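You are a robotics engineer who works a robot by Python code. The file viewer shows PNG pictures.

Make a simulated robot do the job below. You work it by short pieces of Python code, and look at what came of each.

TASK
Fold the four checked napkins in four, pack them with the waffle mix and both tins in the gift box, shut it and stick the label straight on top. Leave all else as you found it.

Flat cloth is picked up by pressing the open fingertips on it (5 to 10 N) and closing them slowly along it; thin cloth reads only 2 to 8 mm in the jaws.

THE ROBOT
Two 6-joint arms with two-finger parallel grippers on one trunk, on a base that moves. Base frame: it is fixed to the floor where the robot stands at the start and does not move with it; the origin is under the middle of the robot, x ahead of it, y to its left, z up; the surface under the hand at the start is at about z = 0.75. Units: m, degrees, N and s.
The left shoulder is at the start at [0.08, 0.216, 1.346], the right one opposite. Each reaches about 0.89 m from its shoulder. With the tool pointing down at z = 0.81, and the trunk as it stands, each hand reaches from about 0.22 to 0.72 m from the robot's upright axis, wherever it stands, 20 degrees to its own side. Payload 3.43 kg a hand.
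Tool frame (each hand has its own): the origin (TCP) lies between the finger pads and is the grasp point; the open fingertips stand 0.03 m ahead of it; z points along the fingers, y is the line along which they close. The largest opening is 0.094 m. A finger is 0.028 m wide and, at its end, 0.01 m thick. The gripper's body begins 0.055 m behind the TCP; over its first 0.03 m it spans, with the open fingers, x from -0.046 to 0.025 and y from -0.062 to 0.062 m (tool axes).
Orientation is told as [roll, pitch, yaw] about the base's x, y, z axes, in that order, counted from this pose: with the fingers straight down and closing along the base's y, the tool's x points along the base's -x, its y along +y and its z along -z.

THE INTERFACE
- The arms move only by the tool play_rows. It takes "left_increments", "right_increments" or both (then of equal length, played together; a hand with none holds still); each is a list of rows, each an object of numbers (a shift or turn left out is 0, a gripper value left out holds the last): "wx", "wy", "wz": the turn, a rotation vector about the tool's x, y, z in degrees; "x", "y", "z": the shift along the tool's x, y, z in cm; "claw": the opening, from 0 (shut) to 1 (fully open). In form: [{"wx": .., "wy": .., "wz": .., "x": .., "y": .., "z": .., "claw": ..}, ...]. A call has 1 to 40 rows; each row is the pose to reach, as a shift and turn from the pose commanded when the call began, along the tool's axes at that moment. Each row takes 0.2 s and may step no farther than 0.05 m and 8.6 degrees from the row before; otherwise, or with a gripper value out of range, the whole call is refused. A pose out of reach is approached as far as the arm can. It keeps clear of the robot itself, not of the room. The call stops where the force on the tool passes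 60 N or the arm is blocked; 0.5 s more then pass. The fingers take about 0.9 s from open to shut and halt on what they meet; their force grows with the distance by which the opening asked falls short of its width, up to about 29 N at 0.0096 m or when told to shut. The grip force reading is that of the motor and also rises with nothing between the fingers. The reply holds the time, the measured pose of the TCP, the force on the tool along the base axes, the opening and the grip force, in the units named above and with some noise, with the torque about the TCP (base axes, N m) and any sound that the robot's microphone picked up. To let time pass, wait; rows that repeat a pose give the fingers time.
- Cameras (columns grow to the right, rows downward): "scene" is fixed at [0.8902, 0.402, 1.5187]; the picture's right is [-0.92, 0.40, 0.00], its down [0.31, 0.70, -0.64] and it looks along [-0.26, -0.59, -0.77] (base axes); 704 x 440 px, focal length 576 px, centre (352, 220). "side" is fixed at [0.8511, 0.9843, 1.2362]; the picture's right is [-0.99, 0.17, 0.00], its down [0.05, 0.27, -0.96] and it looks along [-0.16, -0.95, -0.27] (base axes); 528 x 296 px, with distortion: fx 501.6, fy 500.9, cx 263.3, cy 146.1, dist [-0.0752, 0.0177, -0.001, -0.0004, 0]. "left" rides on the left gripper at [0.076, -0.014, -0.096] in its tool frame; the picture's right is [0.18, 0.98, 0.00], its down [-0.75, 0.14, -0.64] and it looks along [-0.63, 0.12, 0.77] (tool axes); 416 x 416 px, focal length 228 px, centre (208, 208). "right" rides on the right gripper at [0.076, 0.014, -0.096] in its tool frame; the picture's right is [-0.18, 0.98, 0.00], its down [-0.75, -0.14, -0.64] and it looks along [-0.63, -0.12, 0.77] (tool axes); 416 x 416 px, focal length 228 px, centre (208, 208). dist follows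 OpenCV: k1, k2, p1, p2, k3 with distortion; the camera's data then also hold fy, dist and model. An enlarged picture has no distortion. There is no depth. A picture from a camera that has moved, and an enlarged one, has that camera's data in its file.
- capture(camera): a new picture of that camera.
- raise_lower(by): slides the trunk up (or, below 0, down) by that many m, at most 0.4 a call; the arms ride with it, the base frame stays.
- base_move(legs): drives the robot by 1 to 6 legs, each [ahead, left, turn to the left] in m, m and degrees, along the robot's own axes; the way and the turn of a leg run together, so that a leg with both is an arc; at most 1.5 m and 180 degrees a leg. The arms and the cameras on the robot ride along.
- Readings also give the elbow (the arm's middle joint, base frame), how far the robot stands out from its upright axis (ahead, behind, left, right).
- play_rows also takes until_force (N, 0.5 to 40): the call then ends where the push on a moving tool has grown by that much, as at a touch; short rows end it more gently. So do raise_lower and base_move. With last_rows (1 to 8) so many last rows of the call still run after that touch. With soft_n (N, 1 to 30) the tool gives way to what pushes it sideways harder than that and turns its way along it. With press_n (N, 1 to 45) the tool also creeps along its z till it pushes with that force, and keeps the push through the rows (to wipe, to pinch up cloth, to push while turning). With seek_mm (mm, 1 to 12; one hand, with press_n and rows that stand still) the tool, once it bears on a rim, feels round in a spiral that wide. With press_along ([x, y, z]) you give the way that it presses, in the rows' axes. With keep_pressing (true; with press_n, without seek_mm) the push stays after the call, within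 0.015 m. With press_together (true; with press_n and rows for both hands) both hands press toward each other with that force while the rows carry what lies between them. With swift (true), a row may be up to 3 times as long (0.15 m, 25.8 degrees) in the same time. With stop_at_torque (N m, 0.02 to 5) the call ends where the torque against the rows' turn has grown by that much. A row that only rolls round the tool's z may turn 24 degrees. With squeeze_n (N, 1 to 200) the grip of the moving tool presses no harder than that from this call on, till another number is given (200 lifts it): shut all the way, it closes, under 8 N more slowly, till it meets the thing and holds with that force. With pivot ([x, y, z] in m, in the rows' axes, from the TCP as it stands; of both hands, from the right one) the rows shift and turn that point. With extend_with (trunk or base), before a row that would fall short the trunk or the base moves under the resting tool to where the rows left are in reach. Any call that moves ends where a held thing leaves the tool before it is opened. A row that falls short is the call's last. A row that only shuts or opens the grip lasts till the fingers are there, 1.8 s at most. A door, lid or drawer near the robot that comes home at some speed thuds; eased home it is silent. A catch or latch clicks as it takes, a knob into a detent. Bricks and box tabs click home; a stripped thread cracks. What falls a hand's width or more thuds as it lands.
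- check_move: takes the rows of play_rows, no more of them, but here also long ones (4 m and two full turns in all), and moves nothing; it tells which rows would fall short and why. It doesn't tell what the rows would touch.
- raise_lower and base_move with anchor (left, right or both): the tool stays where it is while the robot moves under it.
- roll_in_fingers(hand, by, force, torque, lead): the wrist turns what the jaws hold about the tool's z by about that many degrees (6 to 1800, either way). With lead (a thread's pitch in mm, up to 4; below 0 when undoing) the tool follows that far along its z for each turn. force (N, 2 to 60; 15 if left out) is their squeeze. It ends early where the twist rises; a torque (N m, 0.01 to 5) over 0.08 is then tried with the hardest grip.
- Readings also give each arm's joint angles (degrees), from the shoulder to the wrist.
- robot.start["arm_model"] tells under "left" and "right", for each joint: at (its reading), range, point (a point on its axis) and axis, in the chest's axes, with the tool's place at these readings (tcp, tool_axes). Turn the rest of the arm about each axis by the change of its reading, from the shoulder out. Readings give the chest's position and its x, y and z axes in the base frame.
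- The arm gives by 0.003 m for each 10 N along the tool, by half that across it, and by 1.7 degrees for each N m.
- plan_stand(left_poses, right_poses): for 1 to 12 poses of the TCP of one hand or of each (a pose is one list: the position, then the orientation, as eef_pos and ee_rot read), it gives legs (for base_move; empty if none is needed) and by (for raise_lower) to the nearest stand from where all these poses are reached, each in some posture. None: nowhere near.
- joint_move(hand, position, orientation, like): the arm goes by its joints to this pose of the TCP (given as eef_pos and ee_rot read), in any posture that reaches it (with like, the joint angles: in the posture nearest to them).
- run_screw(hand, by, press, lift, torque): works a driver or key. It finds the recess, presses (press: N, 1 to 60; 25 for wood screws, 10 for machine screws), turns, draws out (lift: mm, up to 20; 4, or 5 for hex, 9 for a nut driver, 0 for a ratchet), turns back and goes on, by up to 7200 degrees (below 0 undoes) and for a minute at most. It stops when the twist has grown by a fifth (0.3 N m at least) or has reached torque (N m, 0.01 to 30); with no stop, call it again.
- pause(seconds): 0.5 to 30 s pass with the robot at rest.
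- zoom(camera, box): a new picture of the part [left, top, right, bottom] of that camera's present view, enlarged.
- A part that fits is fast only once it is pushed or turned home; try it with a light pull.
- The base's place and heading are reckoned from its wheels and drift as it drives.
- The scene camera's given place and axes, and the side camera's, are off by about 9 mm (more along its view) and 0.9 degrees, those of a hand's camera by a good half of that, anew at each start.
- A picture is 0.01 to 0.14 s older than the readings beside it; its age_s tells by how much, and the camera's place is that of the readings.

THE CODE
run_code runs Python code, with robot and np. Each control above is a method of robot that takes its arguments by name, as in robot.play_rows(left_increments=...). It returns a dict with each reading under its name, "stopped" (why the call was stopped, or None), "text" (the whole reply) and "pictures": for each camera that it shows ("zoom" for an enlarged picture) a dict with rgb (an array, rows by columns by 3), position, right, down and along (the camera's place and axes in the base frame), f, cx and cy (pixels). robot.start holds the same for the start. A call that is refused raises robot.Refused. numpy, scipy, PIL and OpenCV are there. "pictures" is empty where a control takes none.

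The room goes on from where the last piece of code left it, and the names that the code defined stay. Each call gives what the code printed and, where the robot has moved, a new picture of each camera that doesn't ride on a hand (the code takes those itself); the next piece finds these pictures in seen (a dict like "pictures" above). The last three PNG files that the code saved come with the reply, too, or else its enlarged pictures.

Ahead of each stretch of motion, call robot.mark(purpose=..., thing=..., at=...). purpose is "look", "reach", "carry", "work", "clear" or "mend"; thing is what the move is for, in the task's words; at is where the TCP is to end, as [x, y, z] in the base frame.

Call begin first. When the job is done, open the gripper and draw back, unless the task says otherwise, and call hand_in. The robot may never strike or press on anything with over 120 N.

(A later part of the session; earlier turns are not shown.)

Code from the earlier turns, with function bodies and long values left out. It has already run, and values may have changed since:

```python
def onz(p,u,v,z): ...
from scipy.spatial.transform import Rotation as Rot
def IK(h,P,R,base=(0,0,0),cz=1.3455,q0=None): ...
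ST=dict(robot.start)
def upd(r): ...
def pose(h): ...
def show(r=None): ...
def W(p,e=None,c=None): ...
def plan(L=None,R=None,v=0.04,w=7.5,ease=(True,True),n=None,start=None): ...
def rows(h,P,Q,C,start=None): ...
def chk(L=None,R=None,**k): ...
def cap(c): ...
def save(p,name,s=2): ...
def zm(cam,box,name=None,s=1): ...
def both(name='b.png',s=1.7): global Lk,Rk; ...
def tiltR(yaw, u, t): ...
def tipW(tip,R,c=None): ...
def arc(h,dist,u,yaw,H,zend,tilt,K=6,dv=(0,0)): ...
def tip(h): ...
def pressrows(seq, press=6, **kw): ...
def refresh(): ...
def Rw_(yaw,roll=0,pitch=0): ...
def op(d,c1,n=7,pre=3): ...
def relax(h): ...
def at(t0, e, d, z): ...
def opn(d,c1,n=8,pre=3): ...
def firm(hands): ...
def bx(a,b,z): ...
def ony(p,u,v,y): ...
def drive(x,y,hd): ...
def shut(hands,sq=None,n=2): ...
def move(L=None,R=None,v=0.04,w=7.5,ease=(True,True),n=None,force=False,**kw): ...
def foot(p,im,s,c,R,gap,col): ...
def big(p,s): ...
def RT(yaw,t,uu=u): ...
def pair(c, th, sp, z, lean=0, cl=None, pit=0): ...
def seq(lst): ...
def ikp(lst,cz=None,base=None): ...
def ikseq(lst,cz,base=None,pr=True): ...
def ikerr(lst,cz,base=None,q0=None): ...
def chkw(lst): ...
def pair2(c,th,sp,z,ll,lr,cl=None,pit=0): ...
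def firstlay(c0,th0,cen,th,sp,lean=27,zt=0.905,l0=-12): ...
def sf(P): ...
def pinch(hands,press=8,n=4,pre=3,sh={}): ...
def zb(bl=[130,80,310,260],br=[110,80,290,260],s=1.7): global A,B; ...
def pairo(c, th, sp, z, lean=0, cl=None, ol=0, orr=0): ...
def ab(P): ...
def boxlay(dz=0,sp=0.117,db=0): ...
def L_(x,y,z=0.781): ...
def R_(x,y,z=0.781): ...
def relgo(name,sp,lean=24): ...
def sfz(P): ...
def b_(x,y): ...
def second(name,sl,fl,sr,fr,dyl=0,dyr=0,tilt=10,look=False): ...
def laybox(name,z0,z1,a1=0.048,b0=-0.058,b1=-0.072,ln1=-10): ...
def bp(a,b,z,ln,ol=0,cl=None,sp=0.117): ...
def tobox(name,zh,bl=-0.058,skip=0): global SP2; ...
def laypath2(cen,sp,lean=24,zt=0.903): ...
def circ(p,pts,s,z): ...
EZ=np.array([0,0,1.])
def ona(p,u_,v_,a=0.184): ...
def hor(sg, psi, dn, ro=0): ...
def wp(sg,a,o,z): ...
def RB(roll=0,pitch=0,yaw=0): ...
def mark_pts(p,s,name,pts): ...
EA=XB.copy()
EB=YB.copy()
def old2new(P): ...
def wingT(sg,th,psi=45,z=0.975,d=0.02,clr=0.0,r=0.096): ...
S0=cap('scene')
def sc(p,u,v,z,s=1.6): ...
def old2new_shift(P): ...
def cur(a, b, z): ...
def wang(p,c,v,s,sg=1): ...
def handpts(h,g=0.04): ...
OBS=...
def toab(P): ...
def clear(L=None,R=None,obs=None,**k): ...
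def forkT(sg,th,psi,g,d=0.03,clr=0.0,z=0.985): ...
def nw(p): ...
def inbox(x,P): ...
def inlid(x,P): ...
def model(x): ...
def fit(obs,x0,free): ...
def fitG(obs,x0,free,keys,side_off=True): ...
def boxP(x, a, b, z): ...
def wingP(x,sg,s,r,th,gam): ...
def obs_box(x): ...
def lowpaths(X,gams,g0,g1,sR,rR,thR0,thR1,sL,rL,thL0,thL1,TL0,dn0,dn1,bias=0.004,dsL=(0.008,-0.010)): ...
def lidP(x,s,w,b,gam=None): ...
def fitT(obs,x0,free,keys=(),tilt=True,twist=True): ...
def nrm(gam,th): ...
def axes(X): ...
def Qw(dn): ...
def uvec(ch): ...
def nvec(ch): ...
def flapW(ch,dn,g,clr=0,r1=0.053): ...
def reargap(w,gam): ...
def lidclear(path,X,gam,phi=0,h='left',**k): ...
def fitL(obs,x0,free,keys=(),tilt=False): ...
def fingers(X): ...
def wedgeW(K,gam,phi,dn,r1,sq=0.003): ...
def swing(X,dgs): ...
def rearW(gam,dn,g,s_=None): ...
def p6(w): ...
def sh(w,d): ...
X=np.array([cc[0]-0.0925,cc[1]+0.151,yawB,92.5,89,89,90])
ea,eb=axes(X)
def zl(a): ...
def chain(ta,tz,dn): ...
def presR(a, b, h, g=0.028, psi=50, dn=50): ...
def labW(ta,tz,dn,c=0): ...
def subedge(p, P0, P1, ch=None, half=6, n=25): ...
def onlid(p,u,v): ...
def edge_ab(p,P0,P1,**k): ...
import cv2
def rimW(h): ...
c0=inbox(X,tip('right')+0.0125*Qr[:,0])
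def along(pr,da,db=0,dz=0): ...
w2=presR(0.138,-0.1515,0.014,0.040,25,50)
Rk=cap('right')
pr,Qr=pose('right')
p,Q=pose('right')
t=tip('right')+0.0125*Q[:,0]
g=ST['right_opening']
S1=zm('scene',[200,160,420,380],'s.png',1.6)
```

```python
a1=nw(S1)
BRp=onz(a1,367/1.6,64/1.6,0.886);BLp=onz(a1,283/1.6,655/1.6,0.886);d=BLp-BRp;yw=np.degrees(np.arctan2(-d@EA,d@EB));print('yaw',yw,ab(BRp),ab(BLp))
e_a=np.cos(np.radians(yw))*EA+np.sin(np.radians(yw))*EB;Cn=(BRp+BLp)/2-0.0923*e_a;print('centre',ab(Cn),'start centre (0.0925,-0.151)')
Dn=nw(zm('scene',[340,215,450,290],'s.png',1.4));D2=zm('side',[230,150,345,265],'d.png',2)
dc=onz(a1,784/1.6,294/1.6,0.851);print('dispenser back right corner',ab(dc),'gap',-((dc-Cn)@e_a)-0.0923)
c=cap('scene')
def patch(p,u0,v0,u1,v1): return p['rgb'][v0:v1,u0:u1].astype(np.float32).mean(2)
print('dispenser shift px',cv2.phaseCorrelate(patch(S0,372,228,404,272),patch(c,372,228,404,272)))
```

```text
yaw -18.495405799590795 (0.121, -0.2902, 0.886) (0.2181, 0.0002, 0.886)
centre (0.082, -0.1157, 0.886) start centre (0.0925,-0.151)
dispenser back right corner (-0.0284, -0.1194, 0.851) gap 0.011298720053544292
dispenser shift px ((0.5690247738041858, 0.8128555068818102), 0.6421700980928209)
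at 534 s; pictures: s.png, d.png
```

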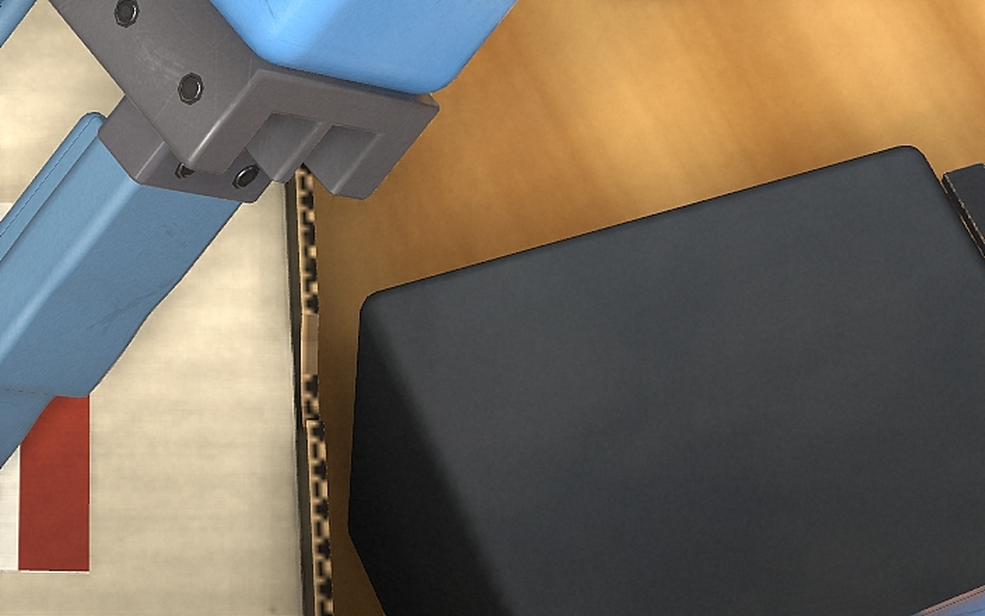

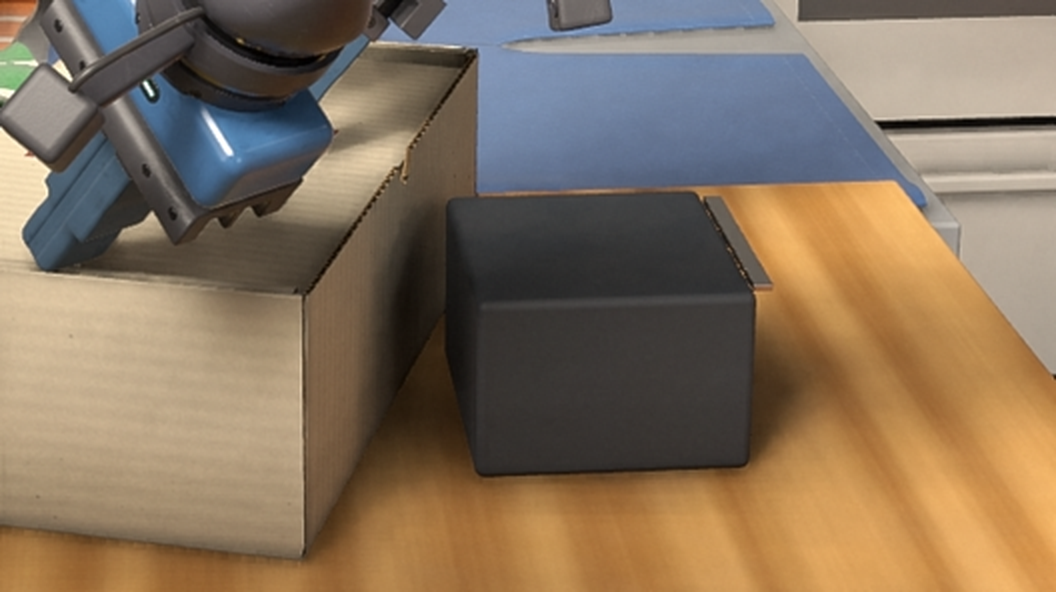

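```python
pl_,Ql_=pose('left');piv=tip('left')-0.010*Ql_[:,1];pr,Qr=pose('right')
path=[]
for d in (5,10):
    Rz=Rot.from_euler('z',d,degrees=True).as_matrix();path.append(W(piv+Rz@(pr-piv)+0.0015*EZ*(d/10),Rz@Qr))
robot.mark(purpose='mend',thing='gift box: turn it back',at=[float(x) for x in path[-1][0]])
r=move(R=path,v=0.008,w=3,until_force=15)
S1=zm('scene',[200,160,420,380],'s.png',1.6)
```

```text
t 535.0 stopped: stopped in row 4 (right hand): the force on the tool changed by as much as was asked; the commanded pose now lies on the row's line, as far along as the tool got base [0.0323, -0.0344, -4.8] chest 1.3055
  left [0.8118, 0.0974, 0.9129] [42.5, 0.1, -144.1] F [-3.8, -1.7, 13.2] open 0.0 gf 0.2
  right [0.7421, -0.0451, 0.9135] [-1.7, -42.6, 14.5] F [0.2, 0.9, 2.8] open 0.0413 gf 0.1
  > right joints allow a turn about the tool's z of: [160.0, -180.0]
  > stopped in row 4 (right hand): the force on the tool changed by as much as was asked; the commanded pose now lies on the row's line, as far along as the tool got
at 535 s; pictures: scene, side, s.png
```

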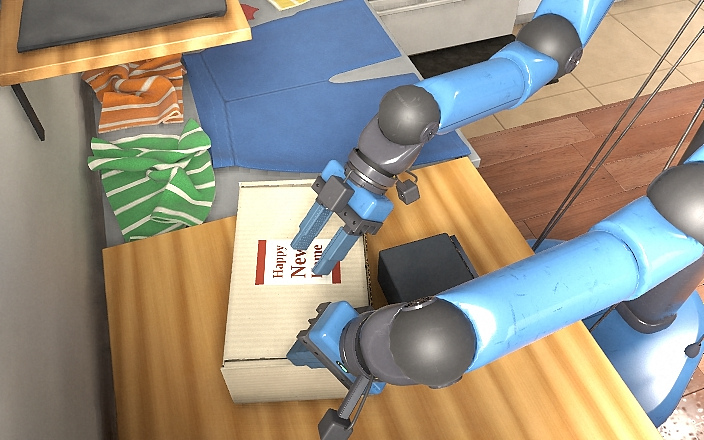

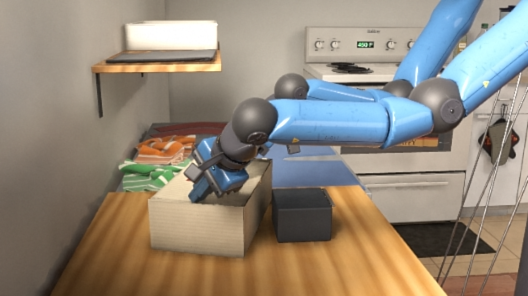

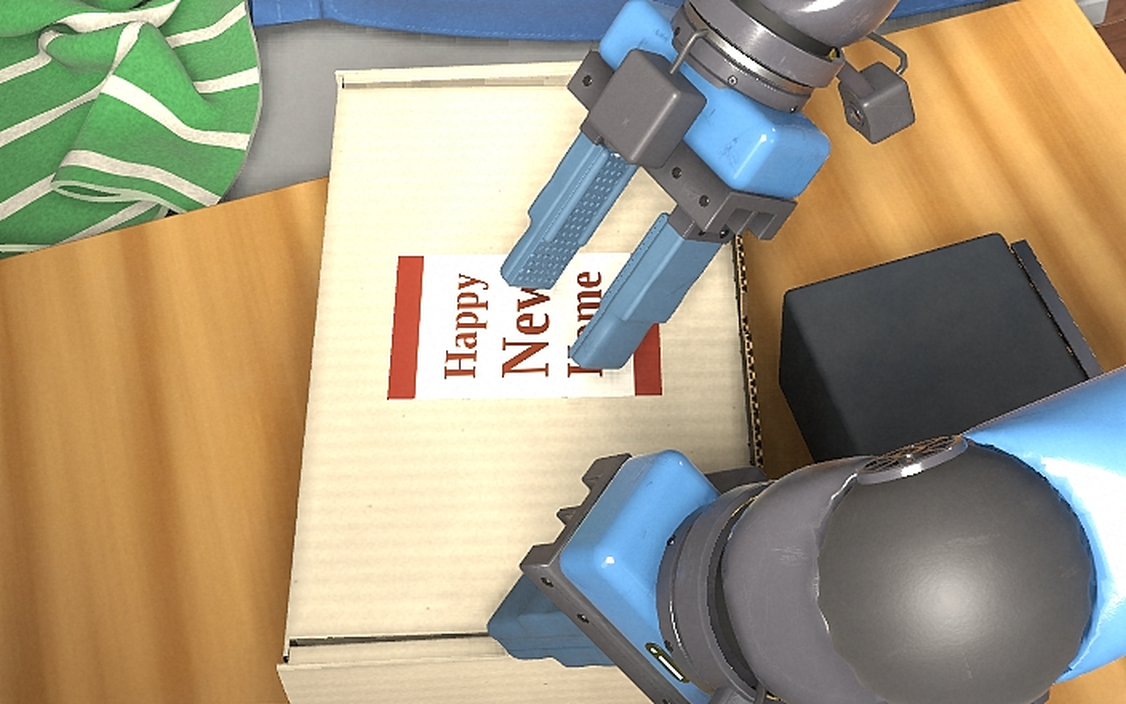

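```python
pl_,Ql_=pose('left');pr,Qr=pose('right')
pL_=[W(pl_+0.04*EZ-0.008*EA,Ql_,0.1),tipW(bx(-0.10,0.13,1.02),hor(1,15,45,30),1.0)]
pR_=[W(pr+0.04*EZ-0.008*EA,Qr,0.5),tipW(bx(-0.12,-0.33,1.02),hor(-1,12,45,90),1.0)]
clear(L=pL_,R=pR_,obs={'disp':OBS['disp'],'shelf':OBS['shelf']},v=[0.018,0.04]);chk(L=pL_,R=pR_,v=[0.018,0.04])
robot.mark(purpose='clear',thing='gift box',at=[float(x) for x in pR_[-1][0]])
r=move(L=pL_,R=pR_,v=[0.018,0.04])
S1=zm('scene',[190,160,500,420],'s.png',1.7);D1=zm('side',[135,135,345,265],'d.png',2);both('b.png')
```

```text
13 rows {'hands': 0.059}
13 rows: every row is in reach
t 538.7 stopped: None base [0.0322, -0.0344, -4.8] chest 1.3054
  left [0.5859, 0.2191, 1.0361] [40.4, -20.4, -86.7] F [-2.4, -1.5, 2.1] open 0.0941 gf 0.0
  right [0.5265, -0.2449, 1.0417] [0.4, -44.6, 7.1] F [0.8, -0.5, 0.3] open 0.0919 gf 0.1
  > left joints allow a turn about the tool's z of: [90.0, -250.0]
  > right joints allow a turn about the tool's z of: [170.0, -160.0]
at 539 s; pictures: scene, side, s.png, d.png, b.png
```

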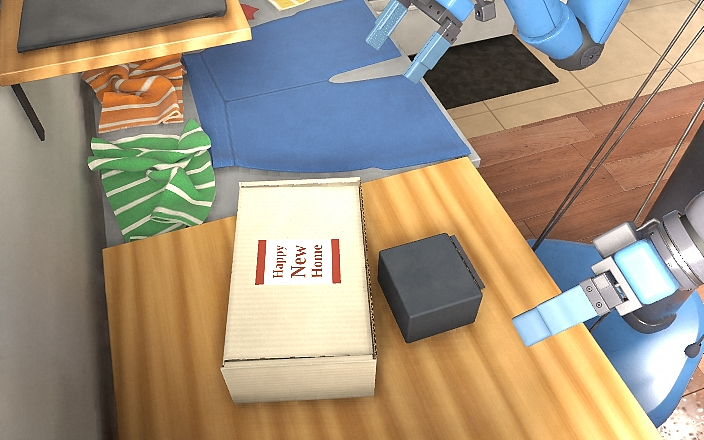

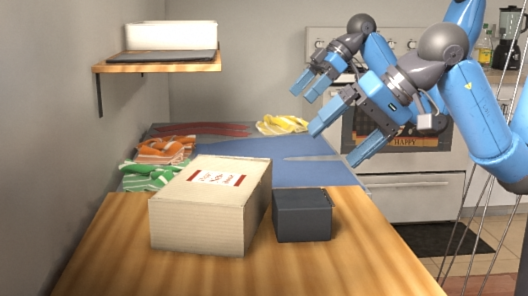

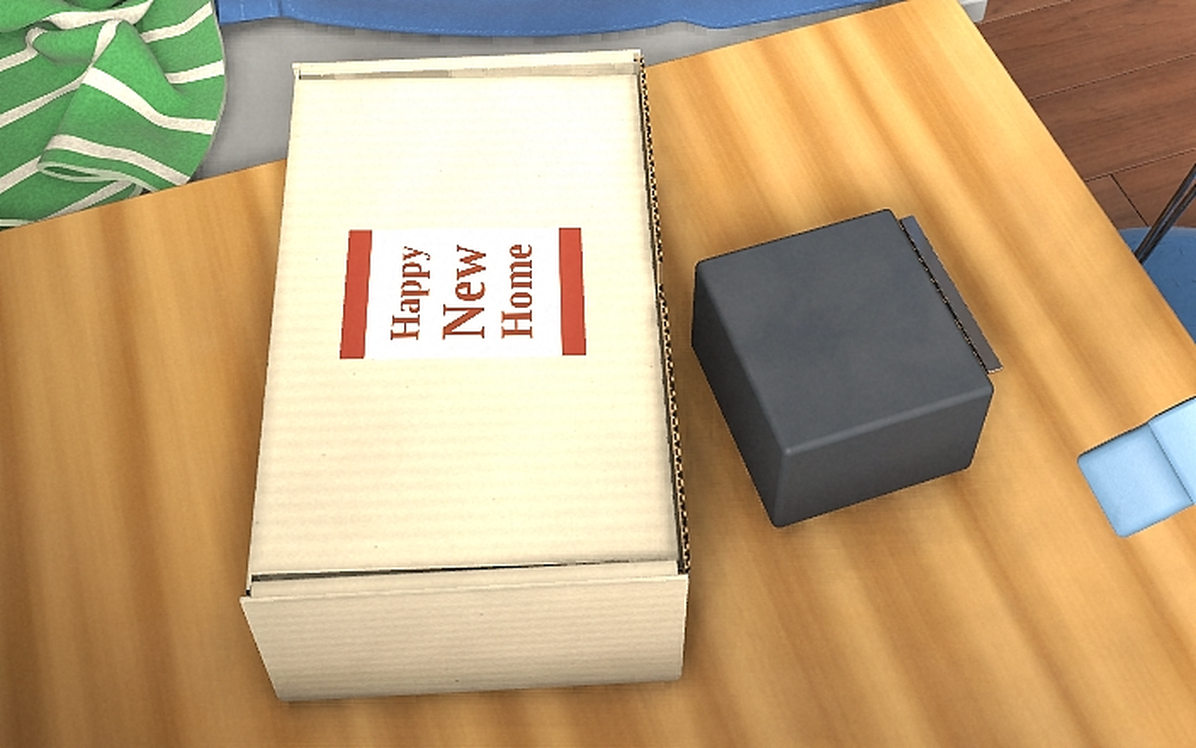

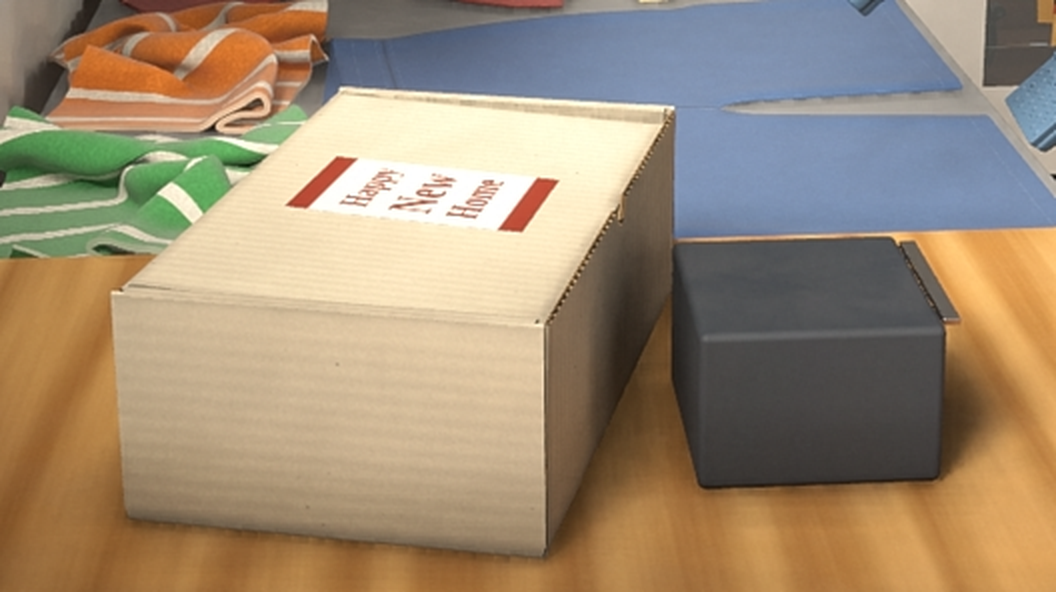

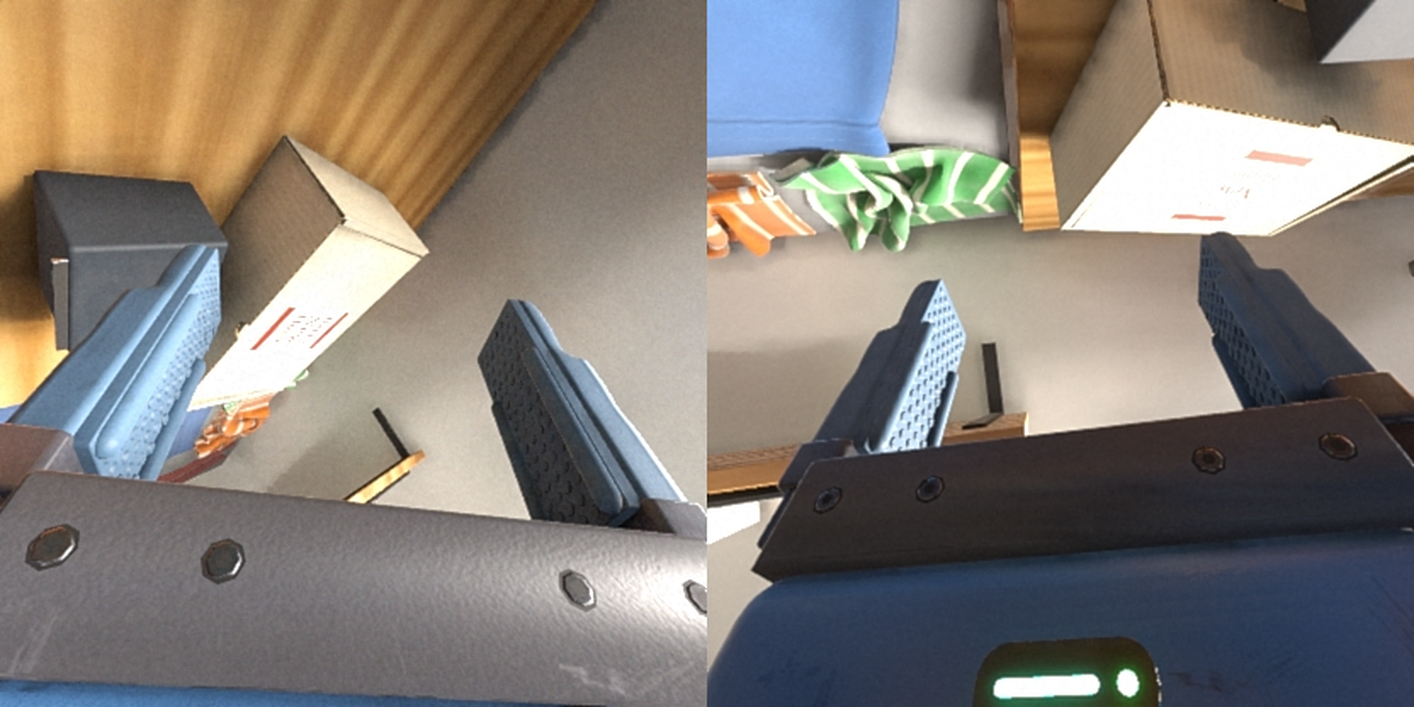

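```python
before=S1['rgb'].astype(float)
r=upd(robot.pause(seconds=4))
S1=zm('scene',[190,160,500,420],'s.png',1.7);a1=nw(S1)
print('shift over the wait (px)',cv2.phaseCorrelate(before[20:400,130:420].mean(2).astype(np.float32),S1['rgb'][20:400,130:420].mean(2).astype(np.float32)))
Bc={n:onz(a1,u/1.7,v/1.7,0.886) for n,u,v in(('BR',292,63),('FR',640,50),('BL',241,598),('FL',688,575))}
Lc={n:onz(a1,u/1.7,v/1.7,z) for n,u,v,z in(('BR',349,230,0.886),('FR',581,228,0.882),('BL',340,358,0.886),('FL',586,355,0.882))}
def yaw4(C): return np.mean([np.degrees(np.arctan2(-d@EA,d@EB)) for d in(C['FL']-C['FR'],C['BL']-C['BR'])]+[np.degrees(np.arctan2(d@EB,d@EA)) for d in(C['BL']-C['FL'],C['BR']-C['FR'])])
print('box yaw %.1f label yaw %.1f'%(yaw4(Bc),yaw4(Lc)),'box centre',ab(sum(Bc.values())/4),'label centre',ab(sum(Lc.values())/4))
c=cap('scene');st=robot.start['pictures']['scene']['rgb'];save(np.vstack([st,c['rgb']]),'cmp.png',1.3)
```

```text
shift over the wait (px) ((0.0031285724641350043, 0.009212192025358945), 0.9929934485339457)
box yaw -16.1 label yaw -16.9 box centre (0.09, -0.1179, 0.886) label centre (0.0909, -0.1181, 0.884)
at 543 s; pictures: scene, side, s.png, cmp.png
```

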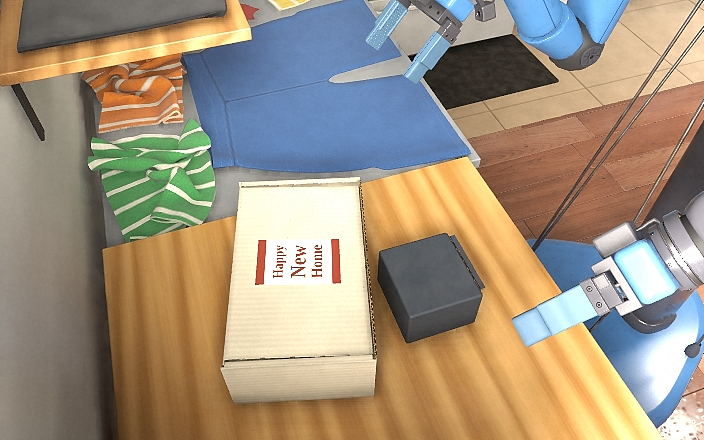

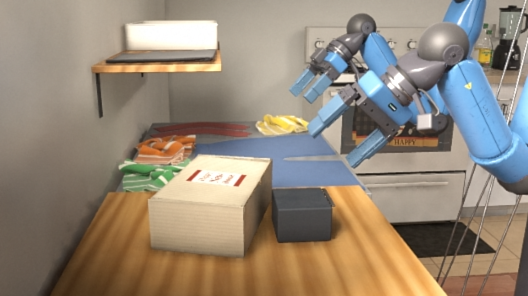

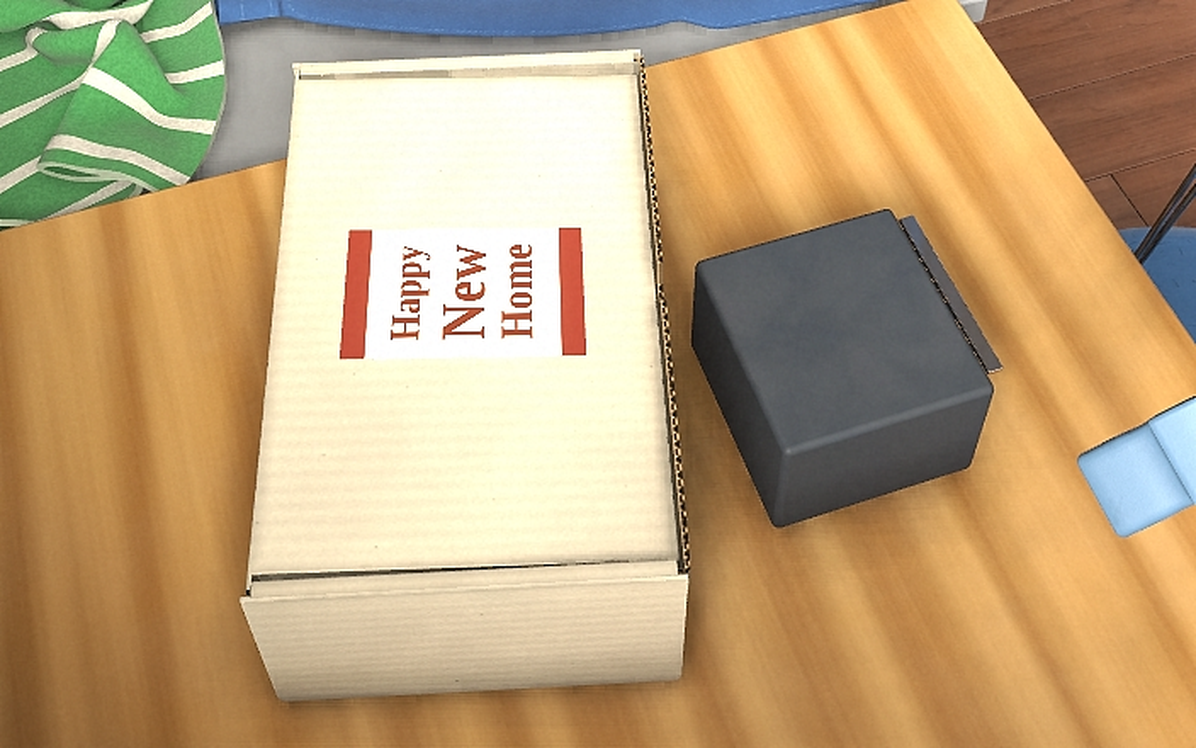

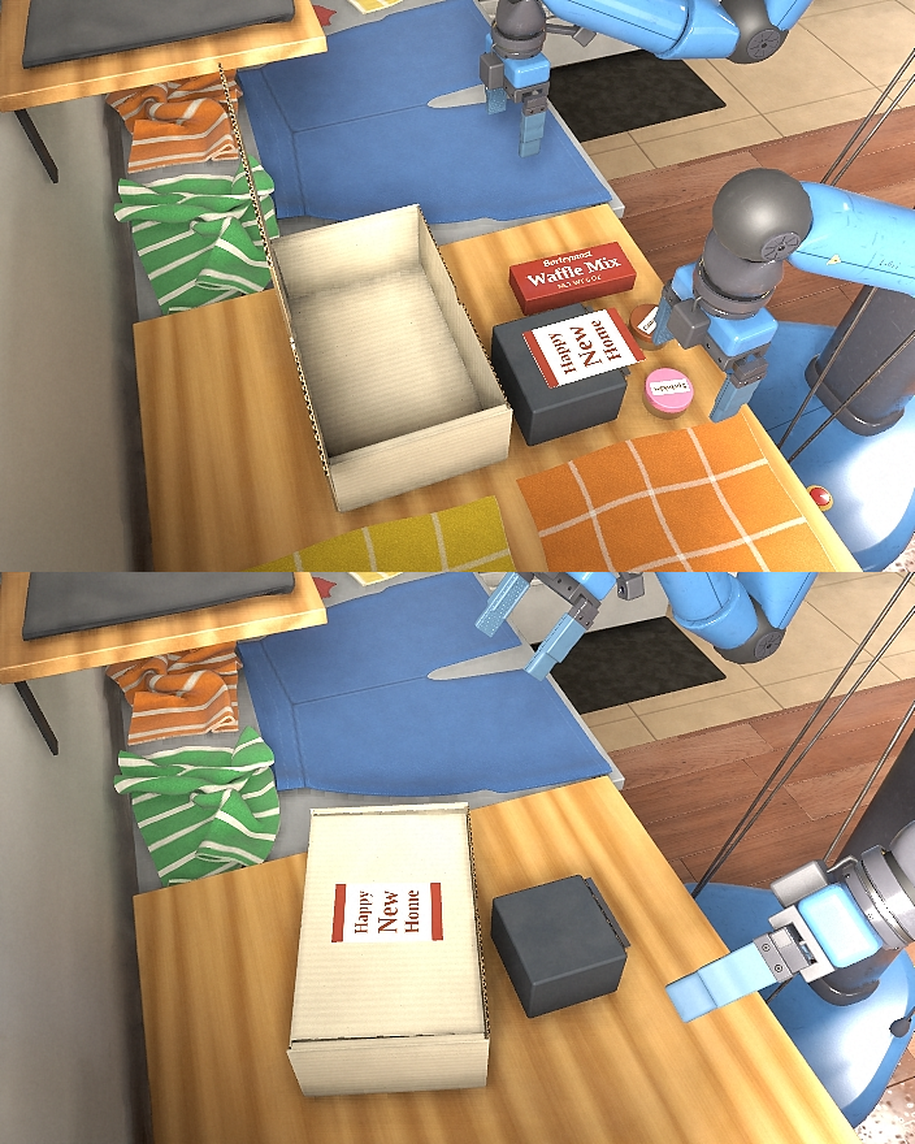

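Request:
hand_in()

```text
Handed in.
```

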